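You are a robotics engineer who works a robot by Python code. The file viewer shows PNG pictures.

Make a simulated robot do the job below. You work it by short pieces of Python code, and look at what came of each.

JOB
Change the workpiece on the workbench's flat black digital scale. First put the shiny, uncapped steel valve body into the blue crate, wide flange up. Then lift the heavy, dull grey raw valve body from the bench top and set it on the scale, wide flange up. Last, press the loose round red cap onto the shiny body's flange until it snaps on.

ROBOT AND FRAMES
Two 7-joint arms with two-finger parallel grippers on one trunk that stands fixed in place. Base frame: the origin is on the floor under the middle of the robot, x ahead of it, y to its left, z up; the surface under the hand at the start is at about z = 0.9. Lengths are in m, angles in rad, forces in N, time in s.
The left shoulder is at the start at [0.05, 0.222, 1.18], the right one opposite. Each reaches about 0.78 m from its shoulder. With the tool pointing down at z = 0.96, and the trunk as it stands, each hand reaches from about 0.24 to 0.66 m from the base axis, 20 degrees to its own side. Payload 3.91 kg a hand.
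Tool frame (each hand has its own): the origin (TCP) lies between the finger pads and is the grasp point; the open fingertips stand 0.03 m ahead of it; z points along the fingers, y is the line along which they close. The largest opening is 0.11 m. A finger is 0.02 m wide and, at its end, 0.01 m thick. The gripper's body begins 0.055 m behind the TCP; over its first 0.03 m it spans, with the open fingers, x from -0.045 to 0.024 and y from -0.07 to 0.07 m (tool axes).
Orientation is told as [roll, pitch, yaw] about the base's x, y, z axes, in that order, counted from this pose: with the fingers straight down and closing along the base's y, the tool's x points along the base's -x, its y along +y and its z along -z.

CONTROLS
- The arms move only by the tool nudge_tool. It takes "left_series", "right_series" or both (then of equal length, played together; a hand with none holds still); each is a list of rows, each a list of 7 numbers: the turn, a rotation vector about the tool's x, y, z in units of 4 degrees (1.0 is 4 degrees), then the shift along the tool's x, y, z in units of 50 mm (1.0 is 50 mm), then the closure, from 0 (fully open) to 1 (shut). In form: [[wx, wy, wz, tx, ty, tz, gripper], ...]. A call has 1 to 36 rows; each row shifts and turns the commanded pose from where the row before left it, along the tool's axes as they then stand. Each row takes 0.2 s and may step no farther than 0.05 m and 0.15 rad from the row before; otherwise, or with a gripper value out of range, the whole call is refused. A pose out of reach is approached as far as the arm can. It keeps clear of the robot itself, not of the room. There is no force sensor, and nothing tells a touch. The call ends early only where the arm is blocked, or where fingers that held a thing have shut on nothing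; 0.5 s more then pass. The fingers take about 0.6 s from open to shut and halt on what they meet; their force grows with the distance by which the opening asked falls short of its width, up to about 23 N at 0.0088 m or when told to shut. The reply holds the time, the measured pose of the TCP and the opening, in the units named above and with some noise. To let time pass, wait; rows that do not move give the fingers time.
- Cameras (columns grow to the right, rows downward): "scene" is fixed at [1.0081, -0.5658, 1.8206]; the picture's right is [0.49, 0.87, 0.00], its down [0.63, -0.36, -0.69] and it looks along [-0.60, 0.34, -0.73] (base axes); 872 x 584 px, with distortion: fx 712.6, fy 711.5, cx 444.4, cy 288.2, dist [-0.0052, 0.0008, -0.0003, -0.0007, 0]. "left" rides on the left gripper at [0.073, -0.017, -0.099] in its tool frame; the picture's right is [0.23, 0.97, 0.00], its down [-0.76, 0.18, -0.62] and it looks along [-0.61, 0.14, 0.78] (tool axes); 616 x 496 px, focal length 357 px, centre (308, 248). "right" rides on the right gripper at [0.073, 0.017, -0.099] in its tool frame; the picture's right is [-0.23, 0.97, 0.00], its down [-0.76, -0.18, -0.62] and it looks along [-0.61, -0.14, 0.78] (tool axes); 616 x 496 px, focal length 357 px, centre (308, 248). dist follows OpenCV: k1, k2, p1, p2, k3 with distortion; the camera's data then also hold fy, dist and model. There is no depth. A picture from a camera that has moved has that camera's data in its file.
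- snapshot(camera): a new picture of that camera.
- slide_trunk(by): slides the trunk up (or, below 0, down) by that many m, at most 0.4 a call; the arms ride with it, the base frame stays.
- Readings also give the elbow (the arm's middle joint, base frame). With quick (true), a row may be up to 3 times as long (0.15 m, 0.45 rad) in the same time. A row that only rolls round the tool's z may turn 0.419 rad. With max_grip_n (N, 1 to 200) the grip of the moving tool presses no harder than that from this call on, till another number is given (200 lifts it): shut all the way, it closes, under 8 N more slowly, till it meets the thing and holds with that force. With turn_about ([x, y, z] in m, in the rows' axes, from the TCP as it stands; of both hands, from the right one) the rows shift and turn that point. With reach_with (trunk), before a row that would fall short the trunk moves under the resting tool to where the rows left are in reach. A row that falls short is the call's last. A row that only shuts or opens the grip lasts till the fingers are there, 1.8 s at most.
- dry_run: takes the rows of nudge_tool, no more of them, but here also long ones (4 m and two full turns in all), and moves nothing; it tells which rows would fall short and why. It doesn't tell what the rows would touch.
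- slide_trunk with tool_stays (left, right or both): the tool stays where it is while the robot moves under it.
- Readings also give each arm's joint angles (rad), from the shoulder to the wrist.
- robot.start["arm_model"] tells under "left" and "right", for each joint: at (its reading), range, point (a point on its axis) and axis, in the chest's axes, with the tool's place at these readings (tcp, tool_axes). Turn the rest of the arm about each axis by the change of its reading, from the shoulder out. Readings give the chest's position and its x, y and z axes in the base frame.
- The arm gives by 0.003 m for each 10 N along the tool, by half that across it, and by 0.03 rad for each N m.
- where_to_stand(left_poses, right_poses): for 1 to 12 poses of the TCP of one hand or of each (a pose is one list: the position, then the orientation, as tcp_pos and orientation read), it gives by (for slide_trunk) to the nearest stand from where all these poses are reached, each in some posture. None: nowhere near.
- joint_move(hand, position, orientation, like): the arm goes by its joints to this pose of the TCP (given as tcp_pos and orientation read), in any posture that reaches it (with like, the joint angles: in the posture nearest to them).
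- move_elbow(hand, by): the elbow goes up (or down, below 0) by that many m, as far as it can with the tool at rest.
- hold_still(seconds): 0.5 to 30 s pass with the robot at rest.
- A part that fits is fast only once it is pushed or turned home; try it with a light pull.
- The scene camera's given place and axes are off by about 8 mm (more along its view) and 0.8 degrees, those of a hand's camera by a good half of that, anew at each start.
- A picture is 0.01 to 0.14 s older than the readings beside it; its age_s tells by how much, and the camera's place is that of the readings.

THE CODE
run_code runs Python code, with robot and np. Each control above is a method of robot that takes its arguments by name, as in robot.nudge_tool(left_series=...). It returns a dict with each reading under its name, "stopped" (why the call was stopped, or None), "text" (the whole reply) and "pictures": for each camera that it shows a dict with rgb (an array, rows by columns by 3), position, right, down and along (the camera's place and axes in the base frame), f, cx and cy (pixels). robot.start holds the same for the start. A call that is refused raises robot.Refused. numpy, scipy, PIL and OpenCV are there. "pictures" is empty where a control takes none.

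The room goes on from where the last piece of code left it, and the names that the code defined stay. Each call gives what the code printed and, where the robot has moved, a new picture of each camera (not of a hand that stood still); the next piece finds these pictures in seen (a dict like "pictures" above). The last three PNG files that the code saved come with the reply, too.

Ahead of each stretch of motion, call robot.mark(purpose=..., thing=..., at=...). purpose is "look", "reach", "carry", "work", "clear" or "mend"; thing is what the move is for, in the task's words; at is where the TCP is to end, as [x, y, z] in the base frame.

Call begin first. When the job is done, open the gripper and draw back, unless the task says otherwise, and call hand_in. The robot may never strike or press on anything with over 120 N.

Request:
begin()

```text
The code runs in /workdir/runs/start0.
time_s: 0.0
left_tcp_pos: [0.2717, 0.0635, 1.2986]
left_orientation: [-0.001, 0.0, 0.0]
left_grip_width: 0.1102
left_joint angles: [2.295, 0.421, -1.292, 1.719, 2.374, -1.951, 1.562]
left_elbow: [0.2552, 0.3233, 1.3699]
right_tcp_pos: [0.357, -0.2833, 1.2492]
right_orientation: [-0.001, 0.0, 0.001]
right_grip_width: 0.11
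right_joint angles: [-0.229, 2.328, 0.674, 1.749, 2.363, -1.712, 0.59]
right_elbow: [0.1118, -0.4305, 1.3822]
trunk travel left (down, up): [-0.422, 0.061]
chest position: [-0.0006, -0.0003, 1.1795]
chest axes: [[1.0, 0.0, 0.0], [0.0, 1.0, 0.0], [0.0, 0.0, 1.0]]
at 0 s; pictures: scene, right, left
```

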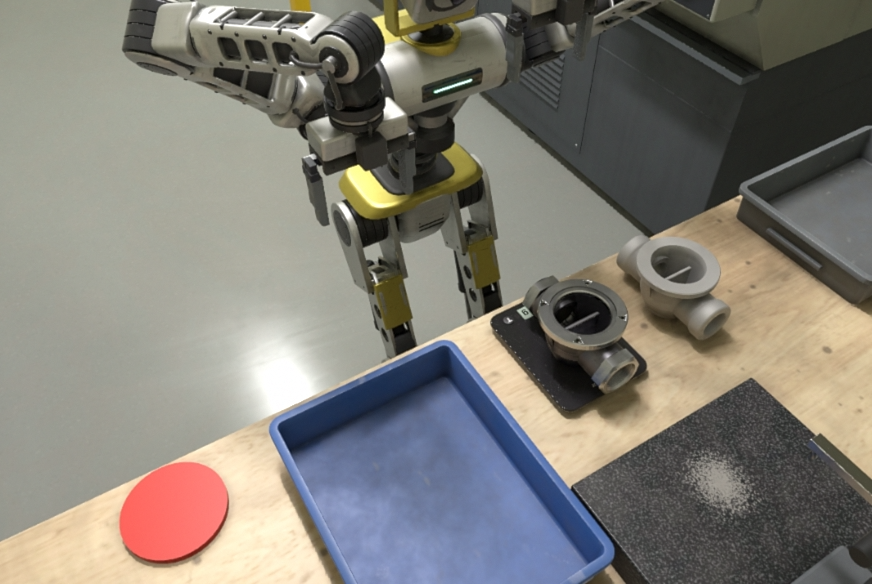

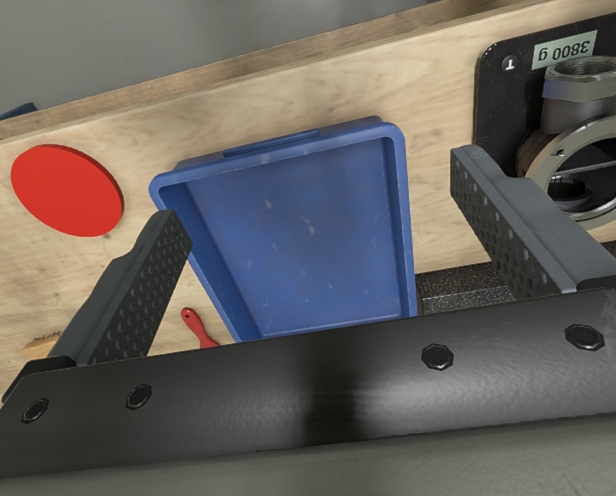

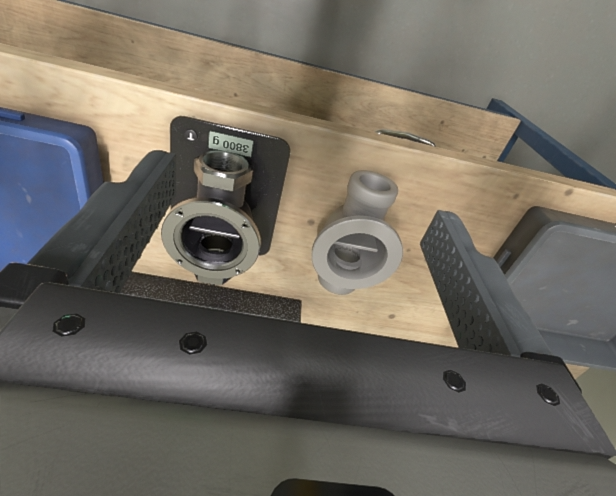

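```python
import numpy as np, cv2, json
from PIL import Image
S=robot.start
print(S.keys())
for k,v in S.items():
    if k not in('pictures',): print(k, v)
for c,p in S['pictures'].items():
    print(c,{k:(v if k!='rgb' else v.shape) for k,v in p.items()})
def crop(p,box,scale,name):
    im=Image.fromarray(p['rgb'] if isinstance(p,dict) else p).crop(box)
    im=im.resize((int(im.width*scale),int(im.height*scale)),Image.LANCZOS); im.save(name)
P0=S['pictures']
crop(P0['scene'],(480,210,760,430),4,'a.png')
crop(P0['left'],(140,100,420,320),4,'b.png')
crop(P0['right'],(436,0,616,260),4,'c.png')
```

```text
dict_keys(['stopped', 'text', 'time_s', 'left_tcp_pos', 'left_orientation', 'left_grip_width', 'left_joint angles', 'left_elbow', 'right_tcp_pos', 'right_orientation', 'right_grip_width', 'right_joint angles', 'right_elbow', 'trunk travel left (down, up)', 'chest position', 'chest axes', 'pictures', 'arm_model'])
stopped None
text time_s: 0.0
left_tcp_pos: [0.2717, 0.0635, 1.2986]
left_orientation: [-0.001, 0.0, 0.0]
left_grip_width: 0.1102
left_joint angles: [2.295, 0.421, -1.292, 1.719, 2.374, -1.951, 1.562]
left_elbow: [0.2552, 0.3233, 1.3699]
right_tcp_pos: [0.357, -0.2833, 1.2492]
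right_orientation: [-0.001, 0.0, 0.001]
right_grip_width: 0.11
right_joint angles: [-0.229, 2.328, 0.674, 1.749, 2.363, -1.712, 0.59]
right_elbow: [0.1118, -0.4305, 1.3822]
trunk travel left (down, up): [-0.422, 0.061]
chest position: [-0.0006, -0.0003, 1.1795]
chest axes: [[1.0, 0.0, 0.0], [0.0, 1.0, 0.0], [0.0, 0.0, 1.0]]
time_s 0.0
left_tcp_pos [0.2717, 0.0635, 1.2986]
left_orientation [-0.001, 0.0, 0.0]
left_grip_width 0.1102
left_joint angles [2.295, 0.421, -1.292, 1.719, 2.374, -1.951, 1.562]
left_elbow [0.2552, 0.3233, 1.3699]
right_tcp_pos [0.357, -0.2833, 1.2492]
right_orientation [-0.001, 0.0, 0.001]
right_grip_width 0.11
right_joint angles [-0.229, 2.328, 0.674, 1.749, 2.363, -1.712, 0.59]
right_elbow [0.1118, -0.4305, 1.3822]
trunk travel left (down, up) [-0.422, 0.061]
chest position [-0.0006, -0.0003, 1.1795]
chest axes [[1.0, 0.0, 0.0], [0.0, 1.0, 0.0], [0.0, 0.0, 1.0]]
arm_model {'left': {'at': [2.29563, 0.41993, -1.29137, 1.7195, 2.3733, -1.95075, 1.56242], 'range': [[-1.15192, 2.96706], [-0.40143, 2.56563], [-2.56563, 2.56563], [0.03491, 2.51327], [-2.86234, 2.86234], [-2.00713, 2.00713], [-3.00197, 3.00197]], 'point': [[0.05, 0.1578, 0.0], [0.05, 0.2222, 0.0], [0.111, 0.2586, 0.0541], [0.2556, 0.326, 0.1895], [0.2702, 0.2459, 0.2371], [0.2718, 0.0641, 0.3098], [0.2718, 0.064, 0.2548]], 'axis': [[0.0, -1.0, 0.0], [-0.663, 0.0, 0.7486], [-0.6836, -0.4077, -0.6054], [0.7215, -0.2518, -0.6451], [-0.0081, 0.9284, -0.3714], [-1.0, -0.0088, -0.0001], [-0.0001, 0.0006, 1.0]], 'slides': [False, False, False, False, False, False, False], 'tcp': [0.2719, 0.064, 0.1198], 'tool_axes': [[-1.0, -0.0005, -0.0001], [-0.0005, 1.0, -0.0006], [0.0001, -0.0006, -1.0]]}, 'right': {'at': [-0.22934, 2.32827, 0.67317, 1.74847, 2.3637, -1.71164, 0.58922], 'range': [[-1.15192, 2.96706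], [-0.40143, 2.56563], [-2.56563, 2.56563], [0.03491, 2.51327], [-2.86234, 2.86234], [-2.00713, 2.00713], [-3.00197, 3.00197]], 'point': [[0.05, -0.1578, 0.0], [0.05, -0.2222, 0.0], [0.0639, -0.2871, 0.0597], [0.1138, -0.4299, 0.2044], [0.1958, -0.392, 0.2315], [0.357, -0.2843, 0.2591], [0.357, -0.2843, 0.2041]], 'axis': [[0.0, -1.0, 0.0], [-0.9738, 0.0, 0.2273], [0.1562, -0.7266, 0.6691], [-0.478, 0.5372, 0.6949], [0.8232, 0.55, 0.141], [0.5556, -0.8315, -0.0002], [0.0003, 0.0005, -1.0]], 'slides': [False, False, False, False, False, False, False], 'tcp': [0.357, -0.2842, 0.0691], 'tool_axes': [[-1.0, 0.0002, -0.0003], [0.0002, 1.0, 0.0005], [0.0003, 0.0005, -1.0]]}}
scene {'position': array([ 1.0081, -0.5658,  1.8206]), 'right': array([0.495 , 0.8689, 0.    ]), 'down': array([ 0.6306, -0.3593, -0.688 ]), 'along': array([-0.5978,  0.3406, -0.7257]), 'f': 712.6, 'cx': 444.4, 'cy': 288.2, 'fy': 711.5, 'dist': array([-0.0052,  0.0008, -0.0003, -0.0007,  0.    ]), 'model': 'radial', 'age_s': 0.04, 'rgb': (584, 872, 3)}
right {'position': array([ 0.2846, -0.2677,  1.348 ]), 'right': array([ 2.280e-01,  9.737e-01, -1.000e-04]), 'down': array([ 0.7605, -0.178 ,  0.6246]), 'along': array([ 0.608 , -0.1425, -0.781 ]), 'f': 357.3, 'cx': 308.0, 'cy': 248.0, 'age_s': 0.02, 'rgb': (496, 616, 3)}
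left {'position': array([0.1982, 0.0469, 1.4004]), 'right': array([-0.2283,  0.9736, -0.0013]), 'down': array([0.7617, 0.1794, 0.6226]), 'along': array([ 0.6065,  0.1411, -0.7826]), 'f': 357.3, 'cx': 308.0, 'cy': 248.0, 'age_s': 0.044, 'rgb': (496, 616, 3)}
at 0 s; pictures: a.png, b.png, c.png
```

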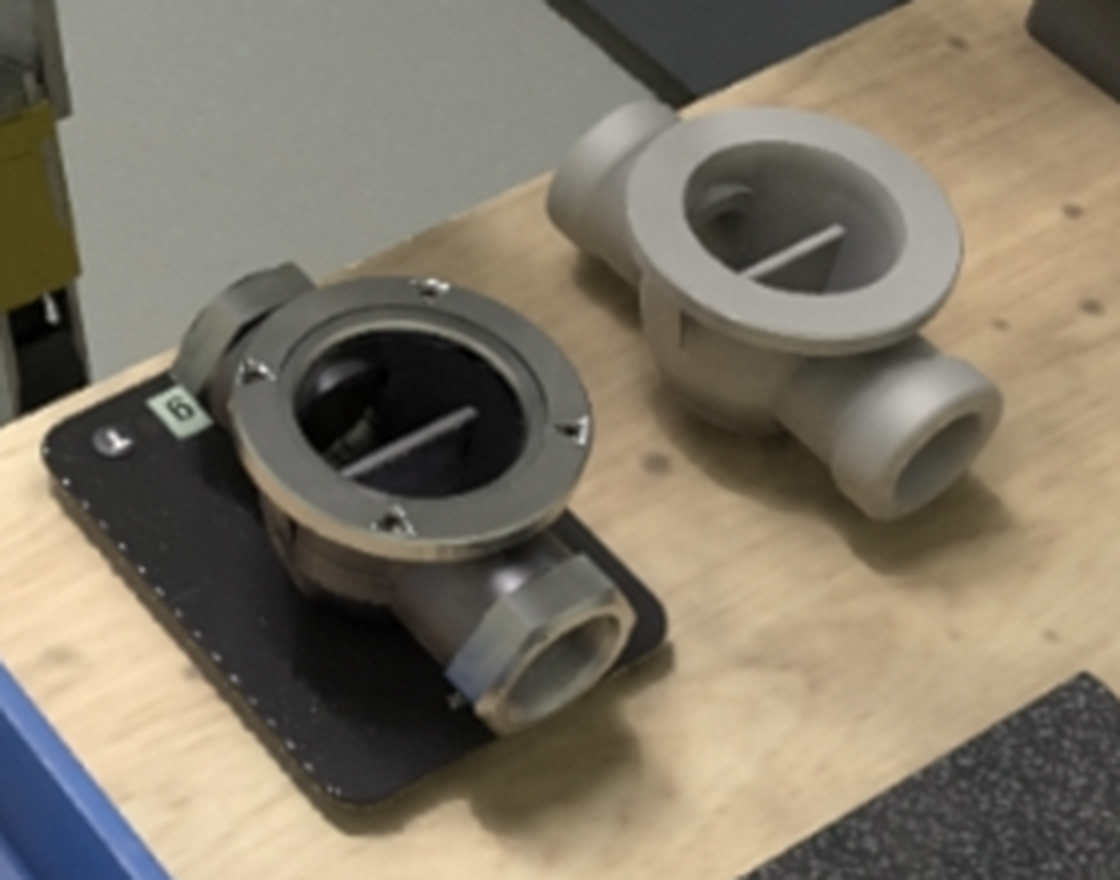

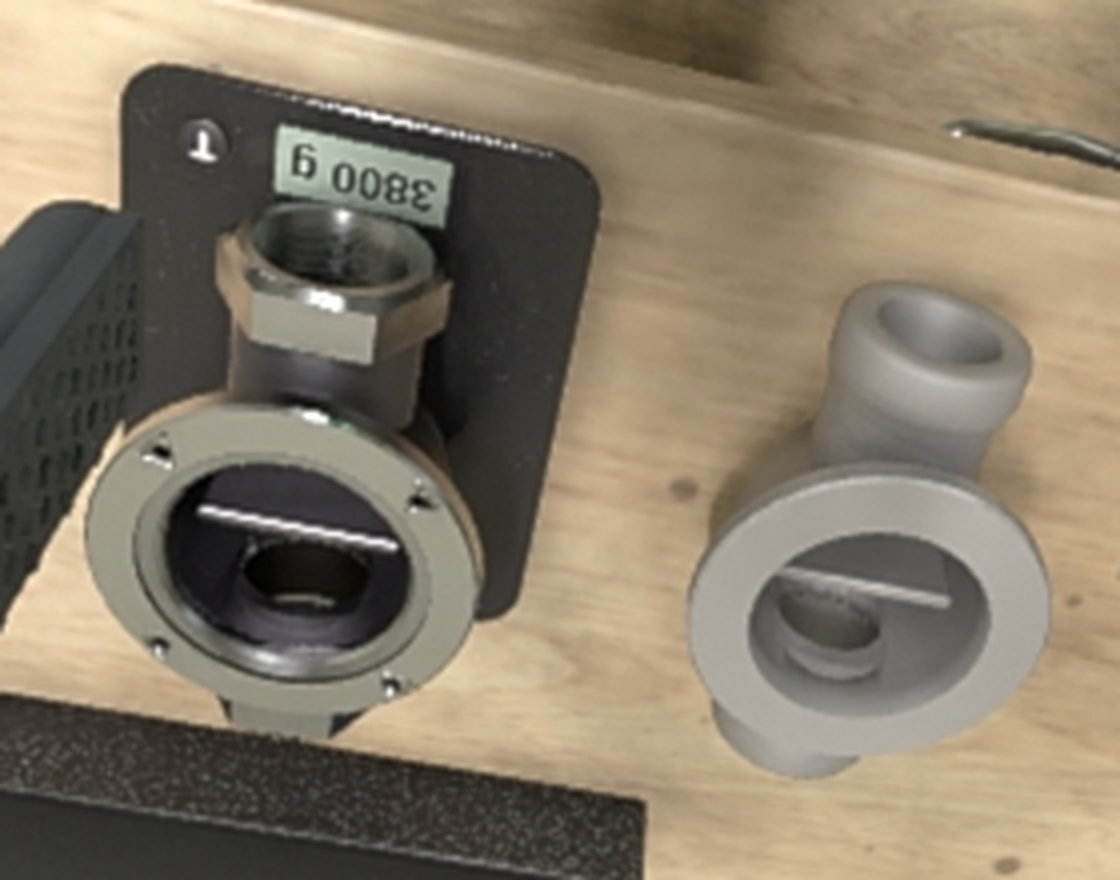

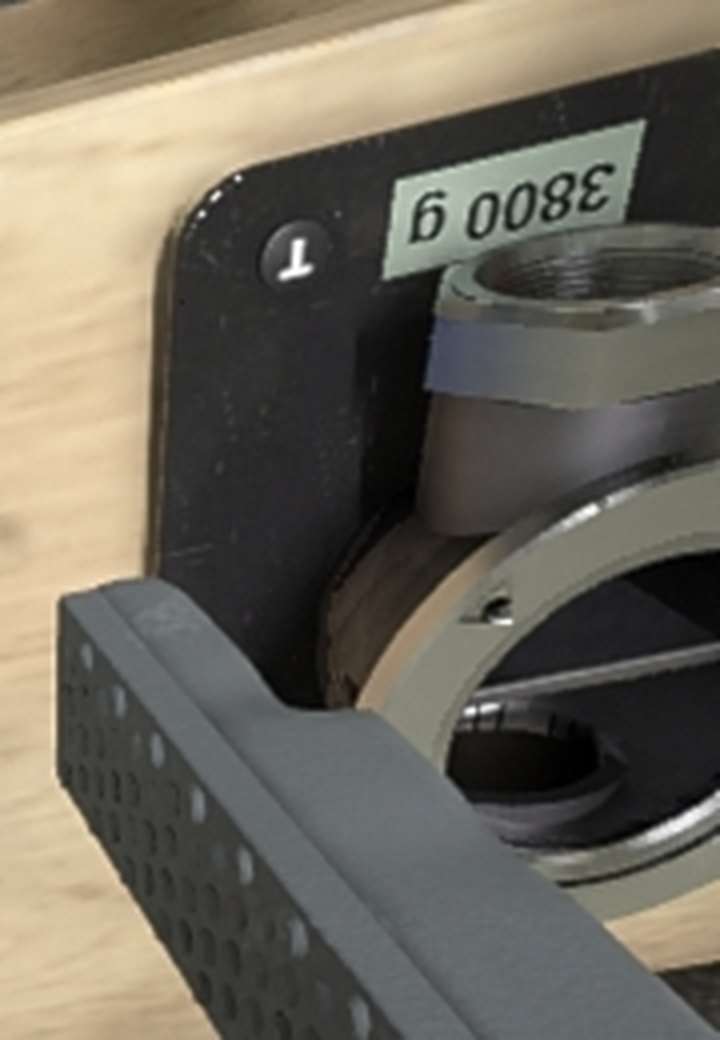

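```python
from scipy.spatial.transform import Rotation as Rot, Slerp
from scipy.optimize import least_squares
def ray(p,u,v):
    fy=p.get('fy',p['f'])
    if 'dist' in p:
        K=np.array([[p['f'],0,p['cx']],[0,fy,p['cy']],[0,0,1]])
        x,y=cv2.undistortPoints(np.array([[[u,v]]],float),K,np.array(p['dist'],float))[0,0]
    else:
        x,y=(u-p['cx'])/p['f'],(v-p['cy'])/fy
    d=np.array(p['along'])+x*np.array(p['right'])+y*np.array(p['down'])
    return np.array(p['position']),d/np.linalg.norm(d)
def onz(p,u,v,z):
    o,d=ray(p,u,v); return o+d*(z-o[2])/d[2]
def proj(p,X):
    X=np.atleast_2d(X)-np.array(p['position'])
    x=X@np.array(p['right']);y=X@np.array(p['down']);z=X@np.array(p['along'])
    x=x/z;y=y/z
    if 'dist' in p:
        k1,k2,p1,p2,k3=p['dist'];r2=x*x+y*y;k=1+k1*r2+k2*r2*r2+k3*r2**3
        x,y=x*k+2*p1*x*y+p2*(r2+2*x*x),y*k+p1*(r2+2*y*y)+2*p2*x*y
    return np.c_[p['cx']+p['f']*x,p['cy']+p.get('fy',p['f'])*y]
def tri(obs):
    A=np.zeros((3,3));b=np.zeros(3);R=[]
    for p,u,v in obs:
        o,d=ray(p,u,v);M=np.eye(3)-np.outer(d,d);A+=M;b+=M@o;R.append((o,M))
    X=np.linalg.solve(A,b)
    return X,[round(float(np.linalg.norm(M@(X-o))),4) for o,M in R]
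np.set_printoptions(precision=4,suppress=True)
sc,L,Rr=P0['scene'],P0['left'],P0['right']
a=lambda x,y:(sc,480+x/4-.5,210+y/4-.5)
b=lambda x,y:(L,140+x/4-.5,100+y/4-.5)
c=lambda x,y:(Rr,436+x/4-.5,y/4-.5)
print('T',tri([a(112,440),b(203,143),c(296,260)]))
print('hole near -y',tri([a(255,372),b(158,452),c(495,608)]))
print('hole near +y',tri([a(430,288),b(420,497)]))
print('hole far +y',tri([a(573,430),b(392,686)]))
print('hole far -y',tri([a(393,522),b(158,648)]))
print('disp',tri([a(147,400),b(280,125),c(397,180)]))
print('disp2',tri([a(182,440),b(273,193),c(383,280)]))
print('raw centre',tri([a(795,220),b(870,615)]))
crop(sc,(100,320,640,584),2,'a.png')
crop(Rr,(0,80,440,380),2.5,'b.png')
```

```text
T (array([ 0.4048, -0.0816,  0.9369]), [0.0188, 0.0165, 0.0086])
hole near -y (array([ 0.4654, -0.0684,  1.0299]), [0.0153, 0.0151, 0.0074])
hole near +y (array([0.4569, 0.0166, 1.0304]), [0.0127, 0.0127])
hole far +y (array([0.5398, 0.0177, 1.0292]), [0.0115, 0.0115])
hole far -y (array([ 0.5427, -0.064 ,  1.0263]), [0.0135, 0.0135])
disp (array([ 0.3926, -0.057 ,  0.9358]), [0.018, 0.0165, 0.008])
disp2 (array([ 0.4169, -0.0572,  0.9357]), [0.017, 0.0157, 0.0074])
raw centre (array([0.4847, 0.1768, 1.0145]), [0.0085, 0.0085])
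at 0 s; pictures: a.png, b.png
```

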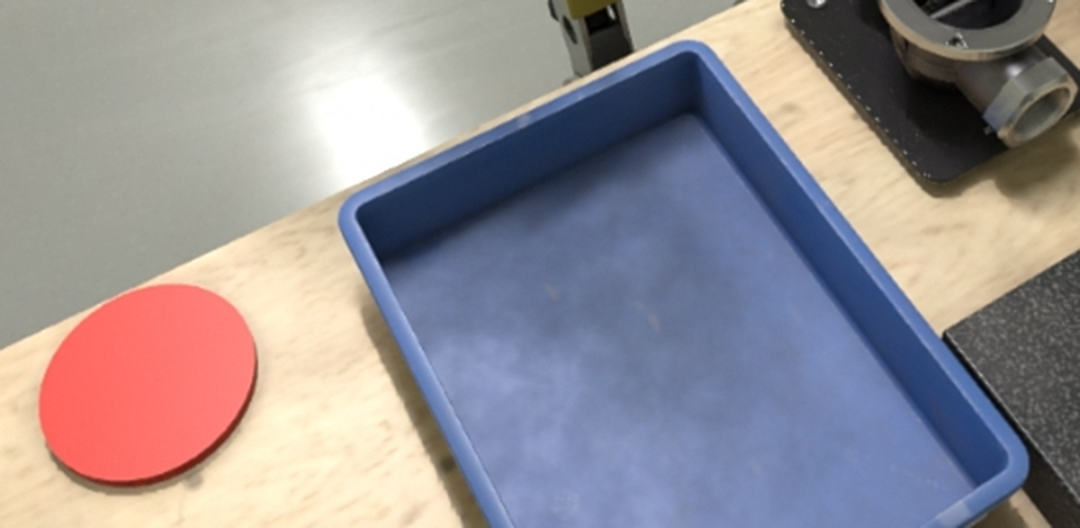

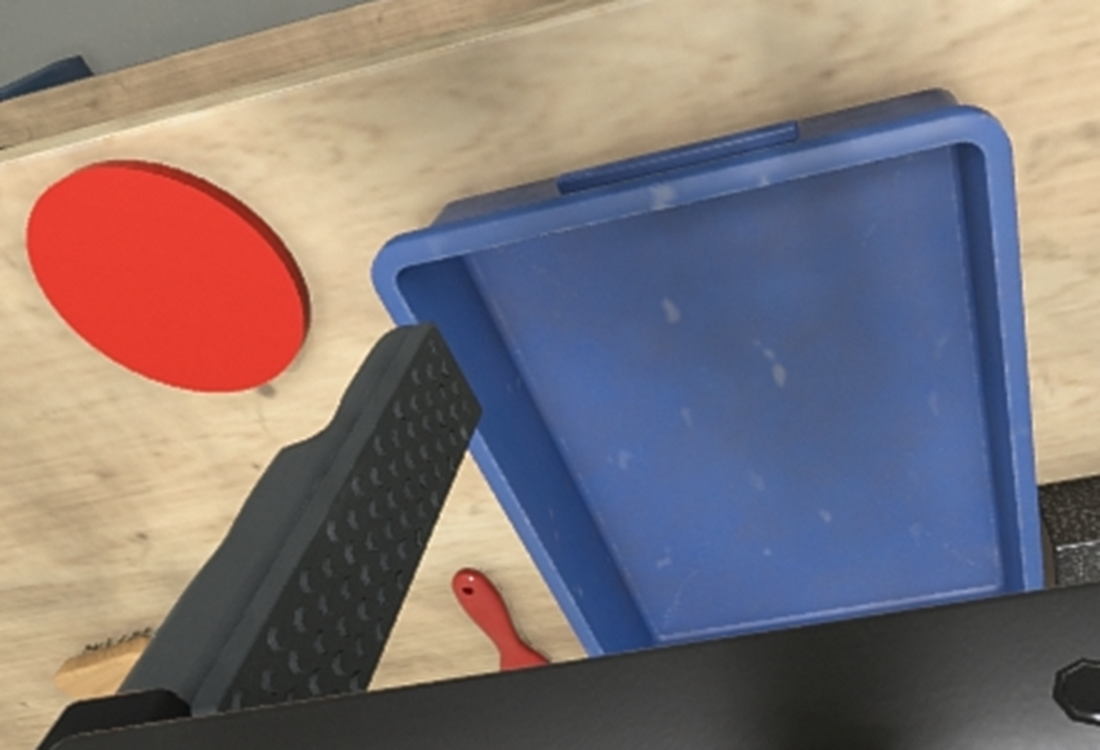

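```python
def snap(cam,n=4):
    ps=[robot.snapshot(camera=cam) for i in range(n)]
    q=[r['pictures'][cam] for r in ps]
    p=dict(q[-1]); p['rgb']=np.mean([x['rgb'].astype(float) for x in q],0).round().astype(np.uint8)
    for k in('position','right','down','along'): p[k]=np.mean([x[k] for x in q],0)
    p['cam']=cam; p['reading']={k:v for k,v in ps[-1].items() if k!='pictures'}
    return p
V={}
for cam in('scene','left','right'): V[cam+'0']=snap(cam,6)
print(V['left0']['reading'])
for k,p in V.items(): print(k,p['position'],p['along'])
def gcrop(p,box,scale,name=None,step=10,pts=None,gamma=1):
    rgb=p['rgb'] if isinstance(p,dict) else p
    if gamma!=1: rgb=(255*(rgb/255.)**gamma).astype(np.uint8)
    im=Image.fromarray(rgb).crop(box)
    im=np.array(im.resize((int(im.width*scale),int(im.height*scale)),Image.BICUBIC))
    for x in range((box[0]//step+1)*step,box[2],step):
        X=int((x-box[0]+.5)*scale); cv2.line(im,(X,0),(X,8),(0,255,0),1); cv2.putText(im,str(x),(X-12,20),0,.4,(0,255,0),1)
    for y in range((box[1]//step+1)*step,box[3],step):
        Y=int((y-box[1]+.5)*scale); cv2.line(im,(0,Y),(8,Y),(0,255,0),1); cv2.putText(im,str(y),(10,Y+4),0,.4,(0,255,0),1)
    if pts is not None:
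        for u,v in pts:
            if abs(u)<5000 and abs(v)<5000: cv2.circle(im,(int((u-box[0]+.5)*scale),int((v-box[1]+.5)*scale)),2,(255,255,0),-1)
    if name: Image.fromarray(im).save(name)
    return im
R0=np.diag([-1.,1,-1])
def Rof(o): return Rot.from_euler('xyz',o).as_matrix()@R0
def oof(R): return Rot.from_matrix(R@R0.T).as_euler('xyz')
def tips(r,h):
    R=Rof(r[h+'_orientation']);w=r[h+'_grip_width']/2
    return np.array([np.array(r[h+'_tcp_pos'])+R@np.array([x,s*(w+t),.03]) for s in(-1,1) for x in(-.01,.01) for t in(0,.01)])
gcrop(V['scene0'],(290,90,440,240),6,'a.png',pts=proj(V['scene0'],tips(S,'right')),gamma=.7)
i1=gcrop(V['left0'],(120,130,200,240),7,pts=proj(V['left0'],tips(S,'left')),gamma=.7)
i2=gcrop(V['left0'],(400,190,480,300),7,pts=proj(V['left0'],tips(S,'left')),gamma=.7)
Image.fromarray(np.hstack([i1,i2])).save('b.png')
i1=gcrop(V['right0'],(130,180,210,290),7,pts=proj(V['right0'],tips(S,'right')),gamma=.7)
i2=gcrop(V['right0'],(420,120,500,230),7,pts=proj(V['right0'],tips(S,'right')),gamma=.7)
Image.fromarray(np.hstack([i1,i2])).save('c.png')
```

```text
{'stopped': None, 'text': 'taken', 'taken': ''}
scene0 [ 1.0081 -0.5658  1.8206] [-0.5978  0.3406 -0.7257]
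left0 [0.1982 0.0469 1.4004] [ 0.6065  0.1411 -0.7826]
right0 [ 0.2846 -0.2677  1.348 ] [ 0.608  -0.1425 -0.781 ]
at 0 s; pictures: a.png, b.png, c.png
```

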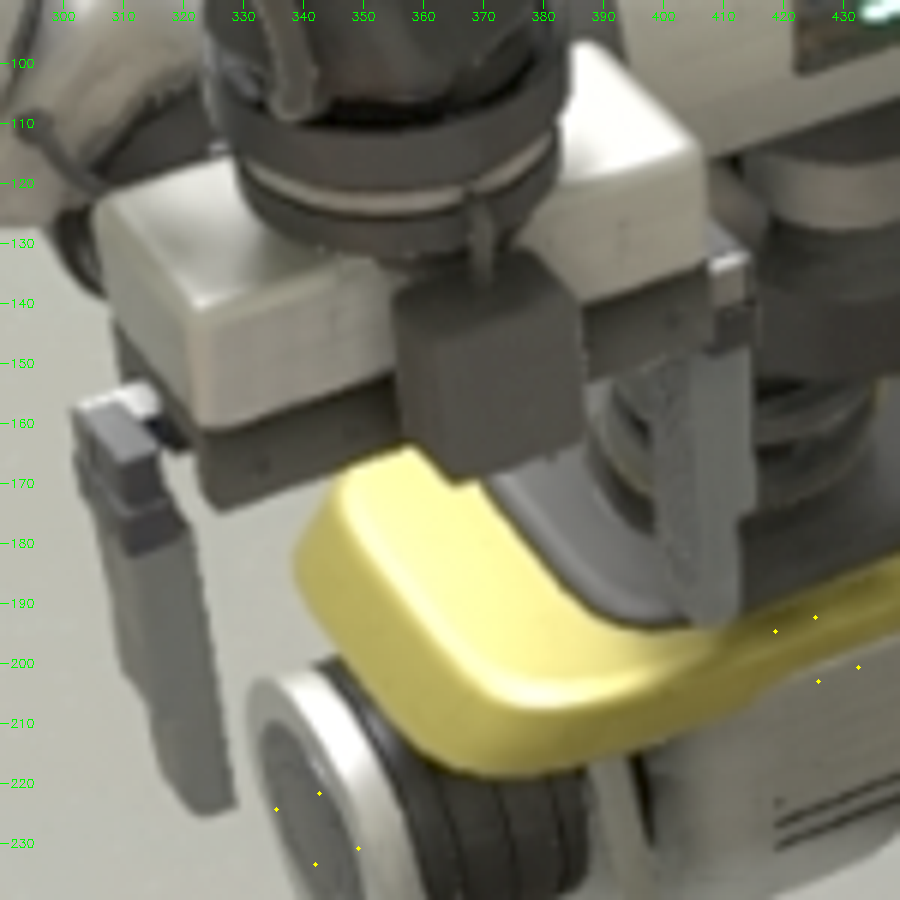

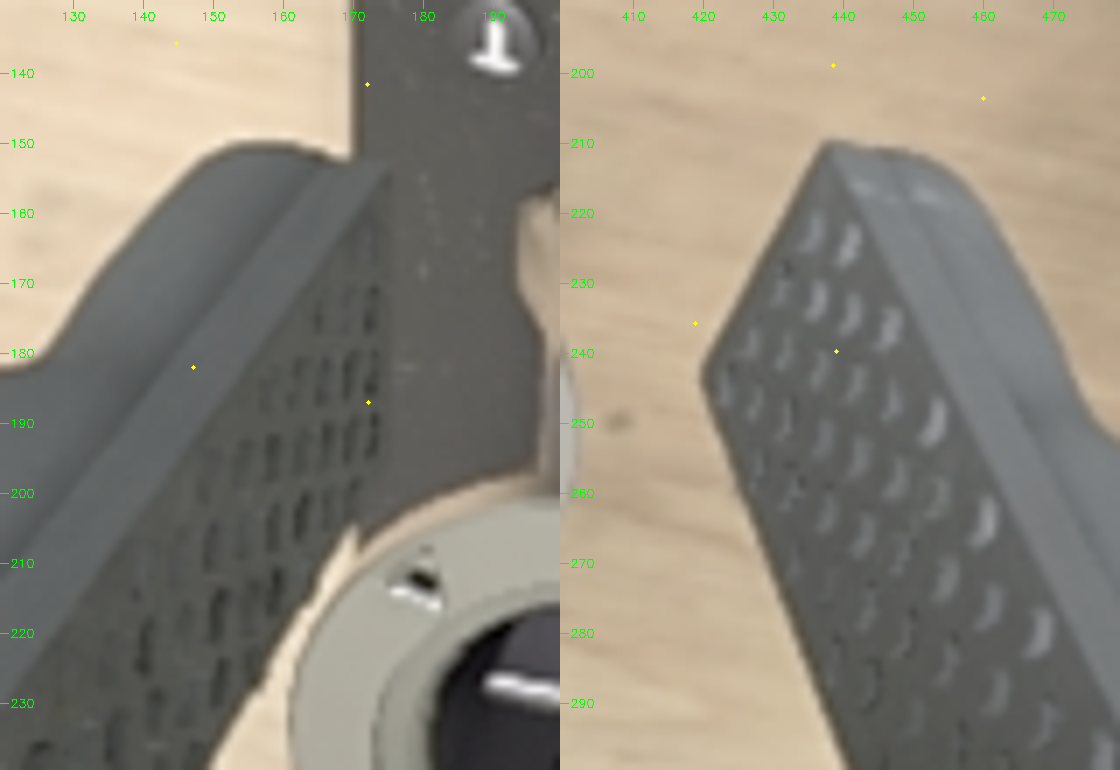

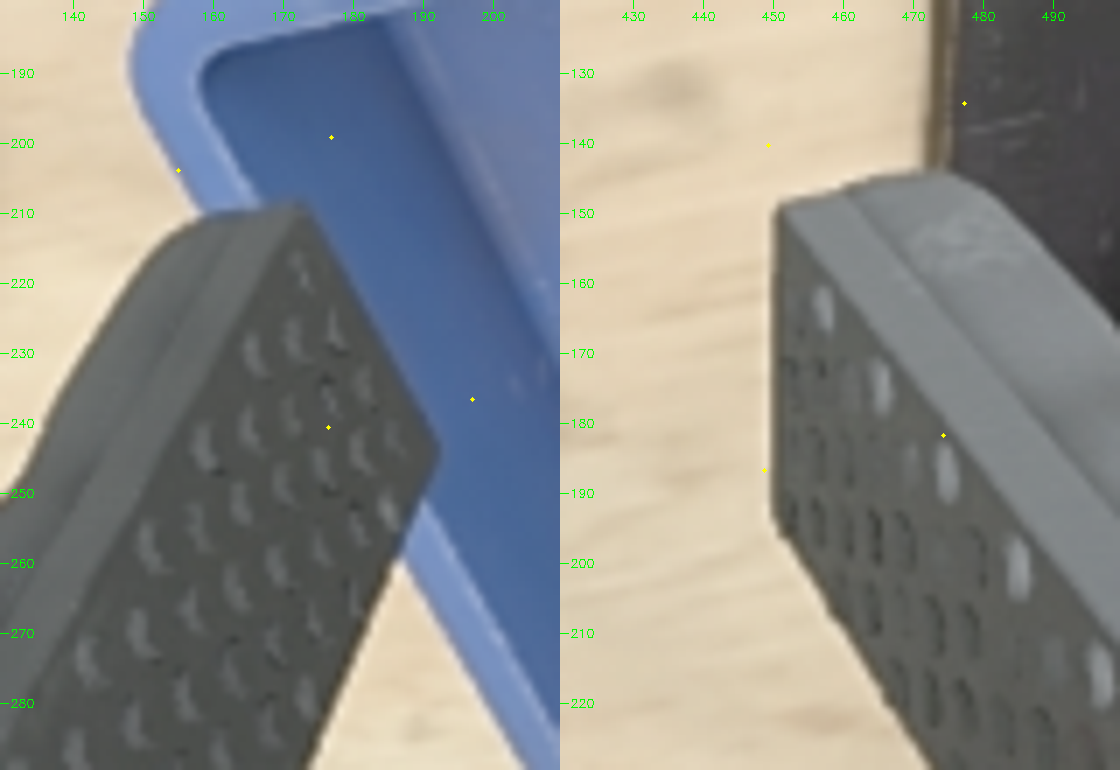

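```python
CAL={c:np.zeros(6) for c in('scene','left','right')}
def cor(p,cal=None):
    e=(cal or CAL)[p['cam']]
    B=np.c_[p['right'],p['down'],p['along']]
    U,_,Vt=np.linalg.svd(B);B=U@Vt
    B2=B@Rot.from_rotvec(e[:3]).as_matrix()
    q=dict(p);q['position']=p['position']+B@e[3:];q['right'],q['down'],q['along']=B2.T
    return q
A=lambda x,y:('scene0',480+x/4-.5,210+y/4-.5)
B_=lambda x,y:('left0',140+x/4-.5,100+y/4-.5)
C=lambda x,y:('right0',436+x/4-.5,y/4-.5)
D=lambda x,y:('scene0',100+x/2-.5,320+y/2-.5)
E=lambda x,y:('right0',x/2.5-.5,80+y/2.5-.5)
OBS={
'T':(None,[A(112,440),B_(203,143),C(296,260)]),
'h1':('fl',[A(255,372),B_(158,452),C(495,608)]),
'h2':('fl',[A(430,288),B_(420,497)]),
'h3':('fl',[A(573,430),B_(392,686)]),
'h4':('fl',[A(393,522),B_(158,648)]),
'd1':('sc',[A(147,400),B_(280,125),C(397,180)]),
'd2':('sc',[A(182,440),B_(273,193),C(383,280)]),
'd3':('sc',[B_(453,160),C(646,119)]),
'k1':('b',[A(656,462),B_(683,488)]),
'k2':('b',[D(192,479),E(266,390)]),
'k3':('b',[A(1000,324),B_(1074,601)]),
'm1':('cf',[D(552,292),E(672,310)]),
'm2':('cf',[D(655,323),E(780,375)]),
'r1':('cr',[D(522,120),E(662,197)]),
'r2':('cr',[D(577,97),E(765,181)]),
}
PAD=[('left0','left',S,1,-1,175.3,153),('left0','left',S,1,1,437.5,209.5),('left0','left',S,-1,1,419.5,243.5),
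('right0','right',S,1,-1,172.5,208),('right0','right',S,-1,-1,192.7,243.5),('right0','right',S,1,1,450.3,148.5),('right0','right',S,-1,1,450,194),
('scene0','right',S,-1,-1,328.7,223.5),('scene0','right',S,-1,1,405,193.5)]
def BA(verbose=True):
    global PT,ZP
    names=list(OBS);planes=sorted({v[0] for v in OBS.values() if v[0]})
    X0=np.array([tri([(cor(V[k]),u,v) for k,u,v in OBS[n][1]])[0] for n in names])
    z0=[np.mean([X0[i,2] for i,n in enumerate(names) if OBS[n][0]==pl]) for pl in planes]
    x0=np.r_[CAL['scene'],CAL['left'],CAL['right'],.0092,.029,z0,X0.ravel()]
    def f(x):
        cal={'scene':x[:6],'left':x[6:12],'right':x[12:18]};hw,zt=x[18:20];zp=dict(zip(planes,x[20:20+len(planes)]));X=x[20+len(planes):].reshape(-1,3)
        W={k:cor(p,cal) for k,p in V.items()}
        r=[x[:3]/.014,x[3:6]/[.008,.008,.014],x[6:9]/.007,x[9:12]/.004,x[12:15]/.007,x[15:18]/.004,[(hw-.0095)/.001,(zt-.03)/.002]]
        for i,n in enumerate(names):
            for k,u,v in OBS[n][1]: r.append((proj(W[k],X[i])[0]-[u,v])/.7)
            if OBS[n][0]: r.append([(X[i,2]-zp[OBS[n][0]])/.0004])
        for k,h,rd,sx,sy,u,v in PAD:
            P=np.array(rd[h+'_tcp_pos'])+Rof(rd[h+'_orientation'])@np.array([sx*hw,sy*rd[h+'_grip_width']/2,zt])
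            r.append((proj(W[k],P)[0]-[u,v])/1.2)
        return np.concatenate(r)
    s=least_squares(f,x0,x_scale=.01,loss='soft_l1',f_scale=2);x=s.x
    sd=np.sqrt(np.diag(np.linalg.inv(s.jac.T@s.jac)))
    CAL.update({'scene':x[:6],'left':x[6:12],'right':x[12:18]});ZP=dict(zip(planes,x[20:20+len(planes)]));PT=dict(zip(names,x[20+len(planes):].reshape(-1,3)))
    print('cost',s.cost,len(s.fun),'max',abs(s.fun).max(),CAL,x[18:20],ZP,'sd z',sd[20:20+len(planes)])
    if verbose:
        for i,n in enumerate(names):
            if not n.startswith('_'): print(n,PT[n],sd[20+len(planes):].reshape(-1,3)[i])
BA()
def ortho(p,z,xr,yr,res=.001):
    xs=np.arange(xr[1],xr[0],-res);ys=np.arange(yr[1],yr[0],-res)
    X,Y=np.meshgrid(xs,ys,indexing='ij')
    uv=proj(p,np.c_[X.ravel(),Y.ravel(),np.full(X.size,z)]).astype(np.float32)
    return cv2.remap(p['rgb'],uv[:,0].reshape(X.shape),uv[:,1].reshape(X.shape),cv2.INTER_CUBIC)
for k,n in(('scene0','a'),('left0','b'),('right0','c')):
    Image.fromarray(ortho(cor(V[k]),ZP['b'],(.25,.9),(-.8,.5))).save(n+'.png')
```

```text
cost 10.458344726332133 120 max 1.3093440334816335 {'scene': array([-0.0115,  0.0183,  0.0139,  0.0077,  0.0008,  0.0037]), 'left': array([-0.0026, -0.0051, -0.0036,  0.0003, -0.0035, -0.0026]), 'right': array([ 0.0083,  0.0048, -0.0012, -0.    , -0.0018,  0.0023])} [0.0096 0.0292] {'b': np.float64(0.9015030907198092), 'cf': np.float64(0.9043306940036898), 'cr': np.float64(0.9755303958104402), 'fl': np.float64(1.0153563021771654), 'sc': np.float64(0.9178693797379905)} sd z [0.0037 0.0036 0.003  0.0028 0.0034]
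T [ 0.4136 -0.0733  0.9201] [0.0019 0.0017 0.0035]
h1 [ 0.4764 -0.0606  1.0154] [0.0018 0.0015 0.0028]
h2 [0.4749 0.0237 1.0153] [0.002  0.0018 0.0028]
h3 [0.56   0.0236 1.0154] [0.0023 0.0021 0.0028]
h4 [ 0.5606 -0.0602  1.0154] [0.0023 0.0019 0.0028]
d1 [ 0.401  -0.0481  0.9178] [0.0019 0.0017 0.0034]
d2 [ 0.4259 -0.0483  0.9179] [0.0019 0.0017 0.0034]
d3 [0.4003 0.0118 0.9179] [0.0019 0.002  0.0034]
k1 [0.5271 0.1245 0.9015] [0.0026 0.0028 0.0037]
k2 [ 0.5305 -0.6413  0.9015] [0.0027 0.0035 0.0037]
k3 [0.545  0.3083 0.9015] [0.0028 0.004  0.0037]
m1 [ 0.5311 -0.3809  0.9043] [0.0024 0.0018 0.0036]
m2 [ 0.5894 -0.3304  0.9043] [0.0026 0.0017 0.0036]
r1 [ 0.435  -0.3503  0.9755] [0.0017 0.0014 0.003 ]
r2 [ 0.4378 -0.3053  0.9755] [0.0017 0.0012 0.003 ]
at 0 s; pictures: a.png, b.png, c.png
```

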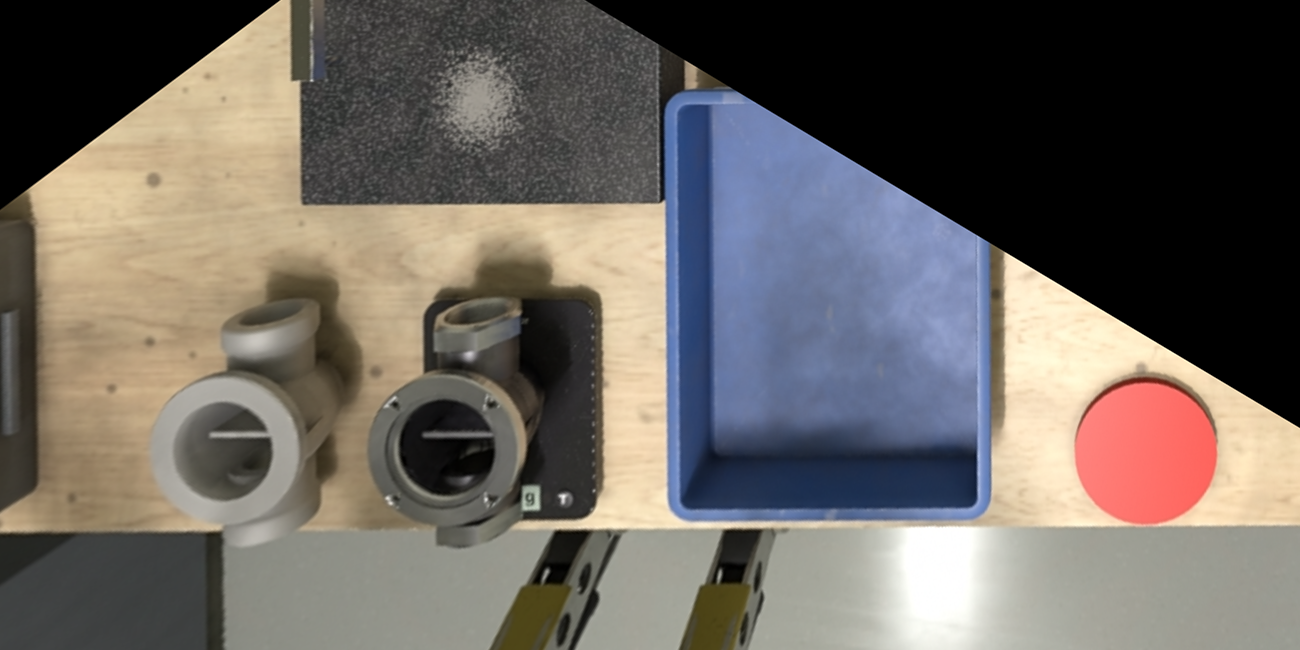

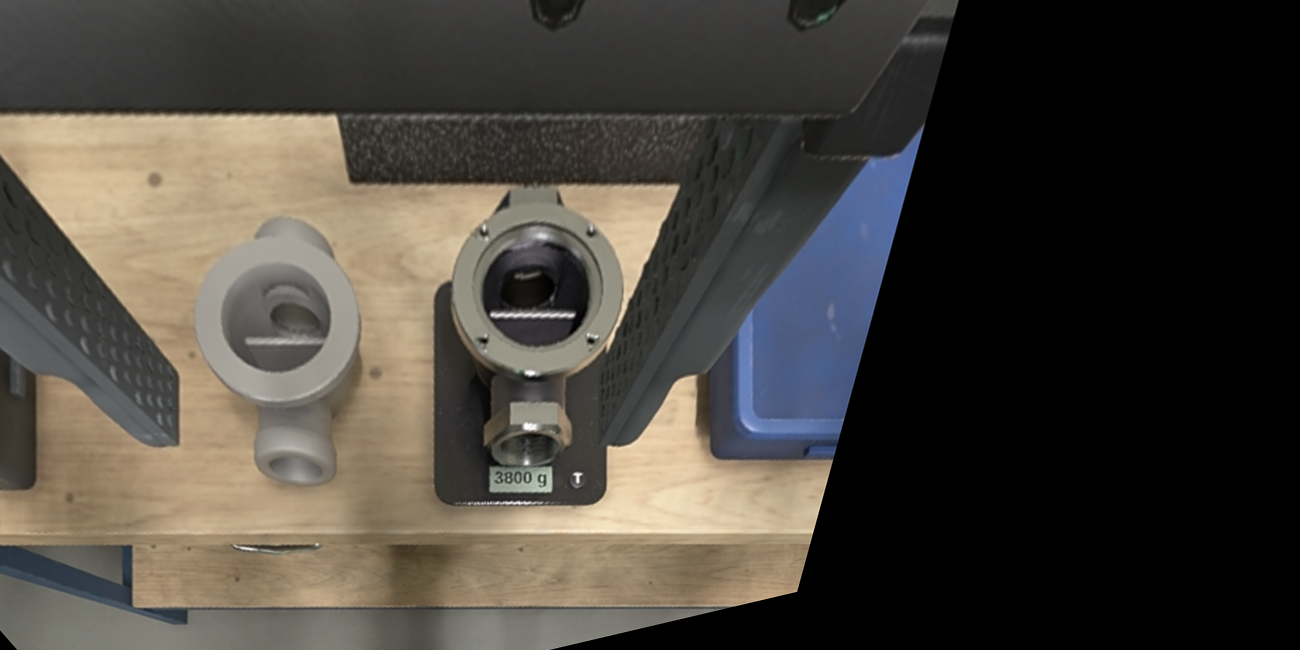

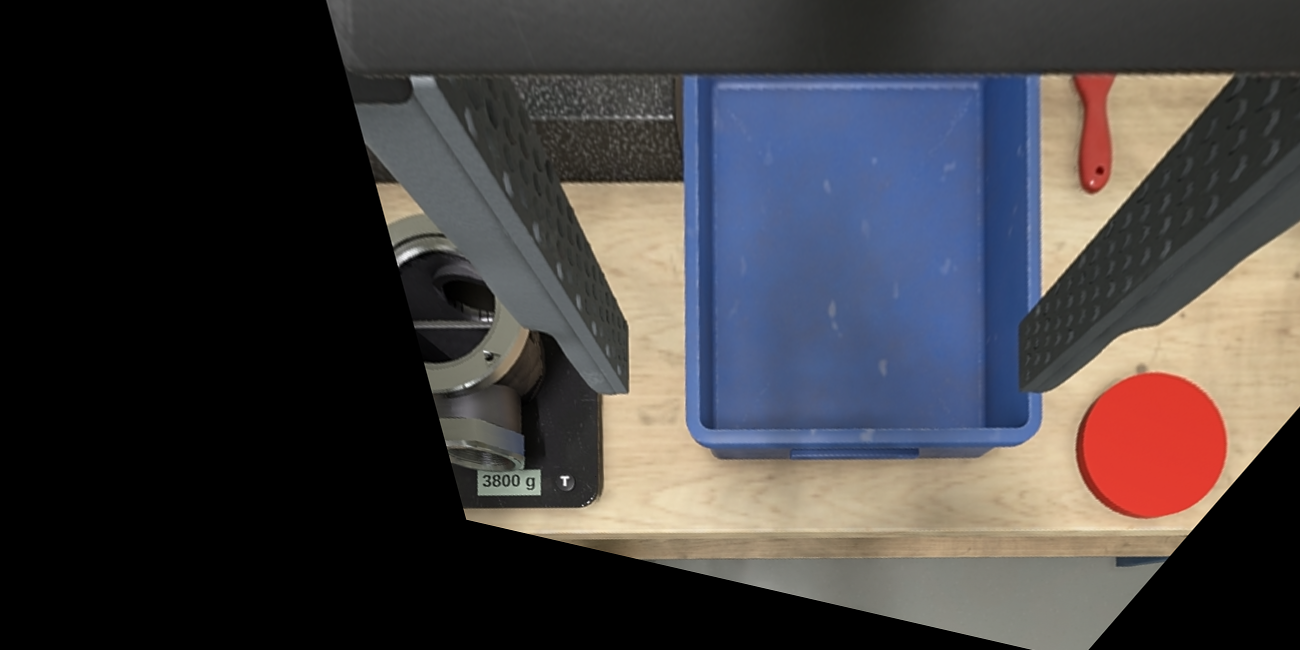

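```python
def circ(c,r,n=(0,0,1),N=120):
    n=np.array(n,float);n/=np.linalg.norm(n);e1=np.cross(n,[0,1,0]) if abs(n[1])<.9 else np.cross(n,[1,0,0]);e1/=np.linalg.norm(e1);e2=np.cross(n,e1)
    t=np.linspace(0,2*np.pi,N,endpoint=False)
    return np.array(c)+r*(np.outer(np.cos(t),e1)+np.outer(np.sin(t),e2))
def fitc(obs,c0,r0,n=(0,0,1)):
    W={k:cor(V[k]) for k,_,_ in obs}
    def f(x):
        P=circ(x[:3],x[3],n,720);uv={k:proj(p,P).astype(np.float32) for k,p in W.items()}
        return [cv2.pointPolygonTest(uv[k],(float(u),float(v)),True) for k,u,v in obs]
    s=least_squares(f,np.r_[c0,r0],diff_step=1e-4,x_scale=.01);return s.x,np.abs(s.fun).max()
fs=fitc([A(231,400),A(593,425),A(400,277),A(430,546),B_(86,530),B_(476,600),B_(270,407),B_(300,714)],[.518,-.018,1.015],.068);print('shiny flange',fs)
fr=fitc([A(627,200),A(962,245),A(780,107),A(830,340),B_(691,625),B_(1049,600),B_(890,474),B_(850,753)],[.518,.2,1.0],.068);print('raw flange',fr)
fri=fitc([A(686,200),A(907,230),A(790,141),A(810,294),B_(750,628),B_(990,610),B_(880,532),B_(860,716)],[.518,.2,1.0],.045);print('raw bore',fri)
fc=fitc([D(40,405),D(256,360),D(175,284),D(125,482),E(27,240),E(304,320),E(110,165),E(220,392)],[.455,-.645,.912],.07);print('cap',fc)
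pts=lambda k:np.vstack([proj(cor(V[k]),circ(x[0][:3],x[0][3],N=40)) for x in(fs,fr,fri,fc)])
gcrop(V['scene0'],(515,225,740,405),5.5,'a.png',pts=pts('scene0'),gamma=.7)
gcrop(V['left0'],(150,135,410,305),5,'b.png',pts=pts('left0'),gamma=.7)
i1=gcrop(V['scene0'],(115,450,235,570),5,pts=pts('scene0'));i2=gcrop(V['right0'],(6,130,126,250),5,pts=pts('right0'))
Image.fromarray(np.hstack([i1,i2])).save('c.png')
```

```text
shiny flange (array([ 0.5184, -0.0186,  1.0131,  0.0666]), np.float64(0.5314972481788953))
raw flange (array([0.5074, 0.1904, 0.9952, 0.0663]), np.float64(0.6376696414437141))
raw bore (array([0.5078, 0.1907, 0.9973, 0.044 ]), np.float64(0.21565298785129844))
cap (array([ 0.4519, -0.6448,  0.9104,  0.0706]), np.float64(1.0470513492159976))
at 0 s; pictures: a.png, b.png, c.png
```

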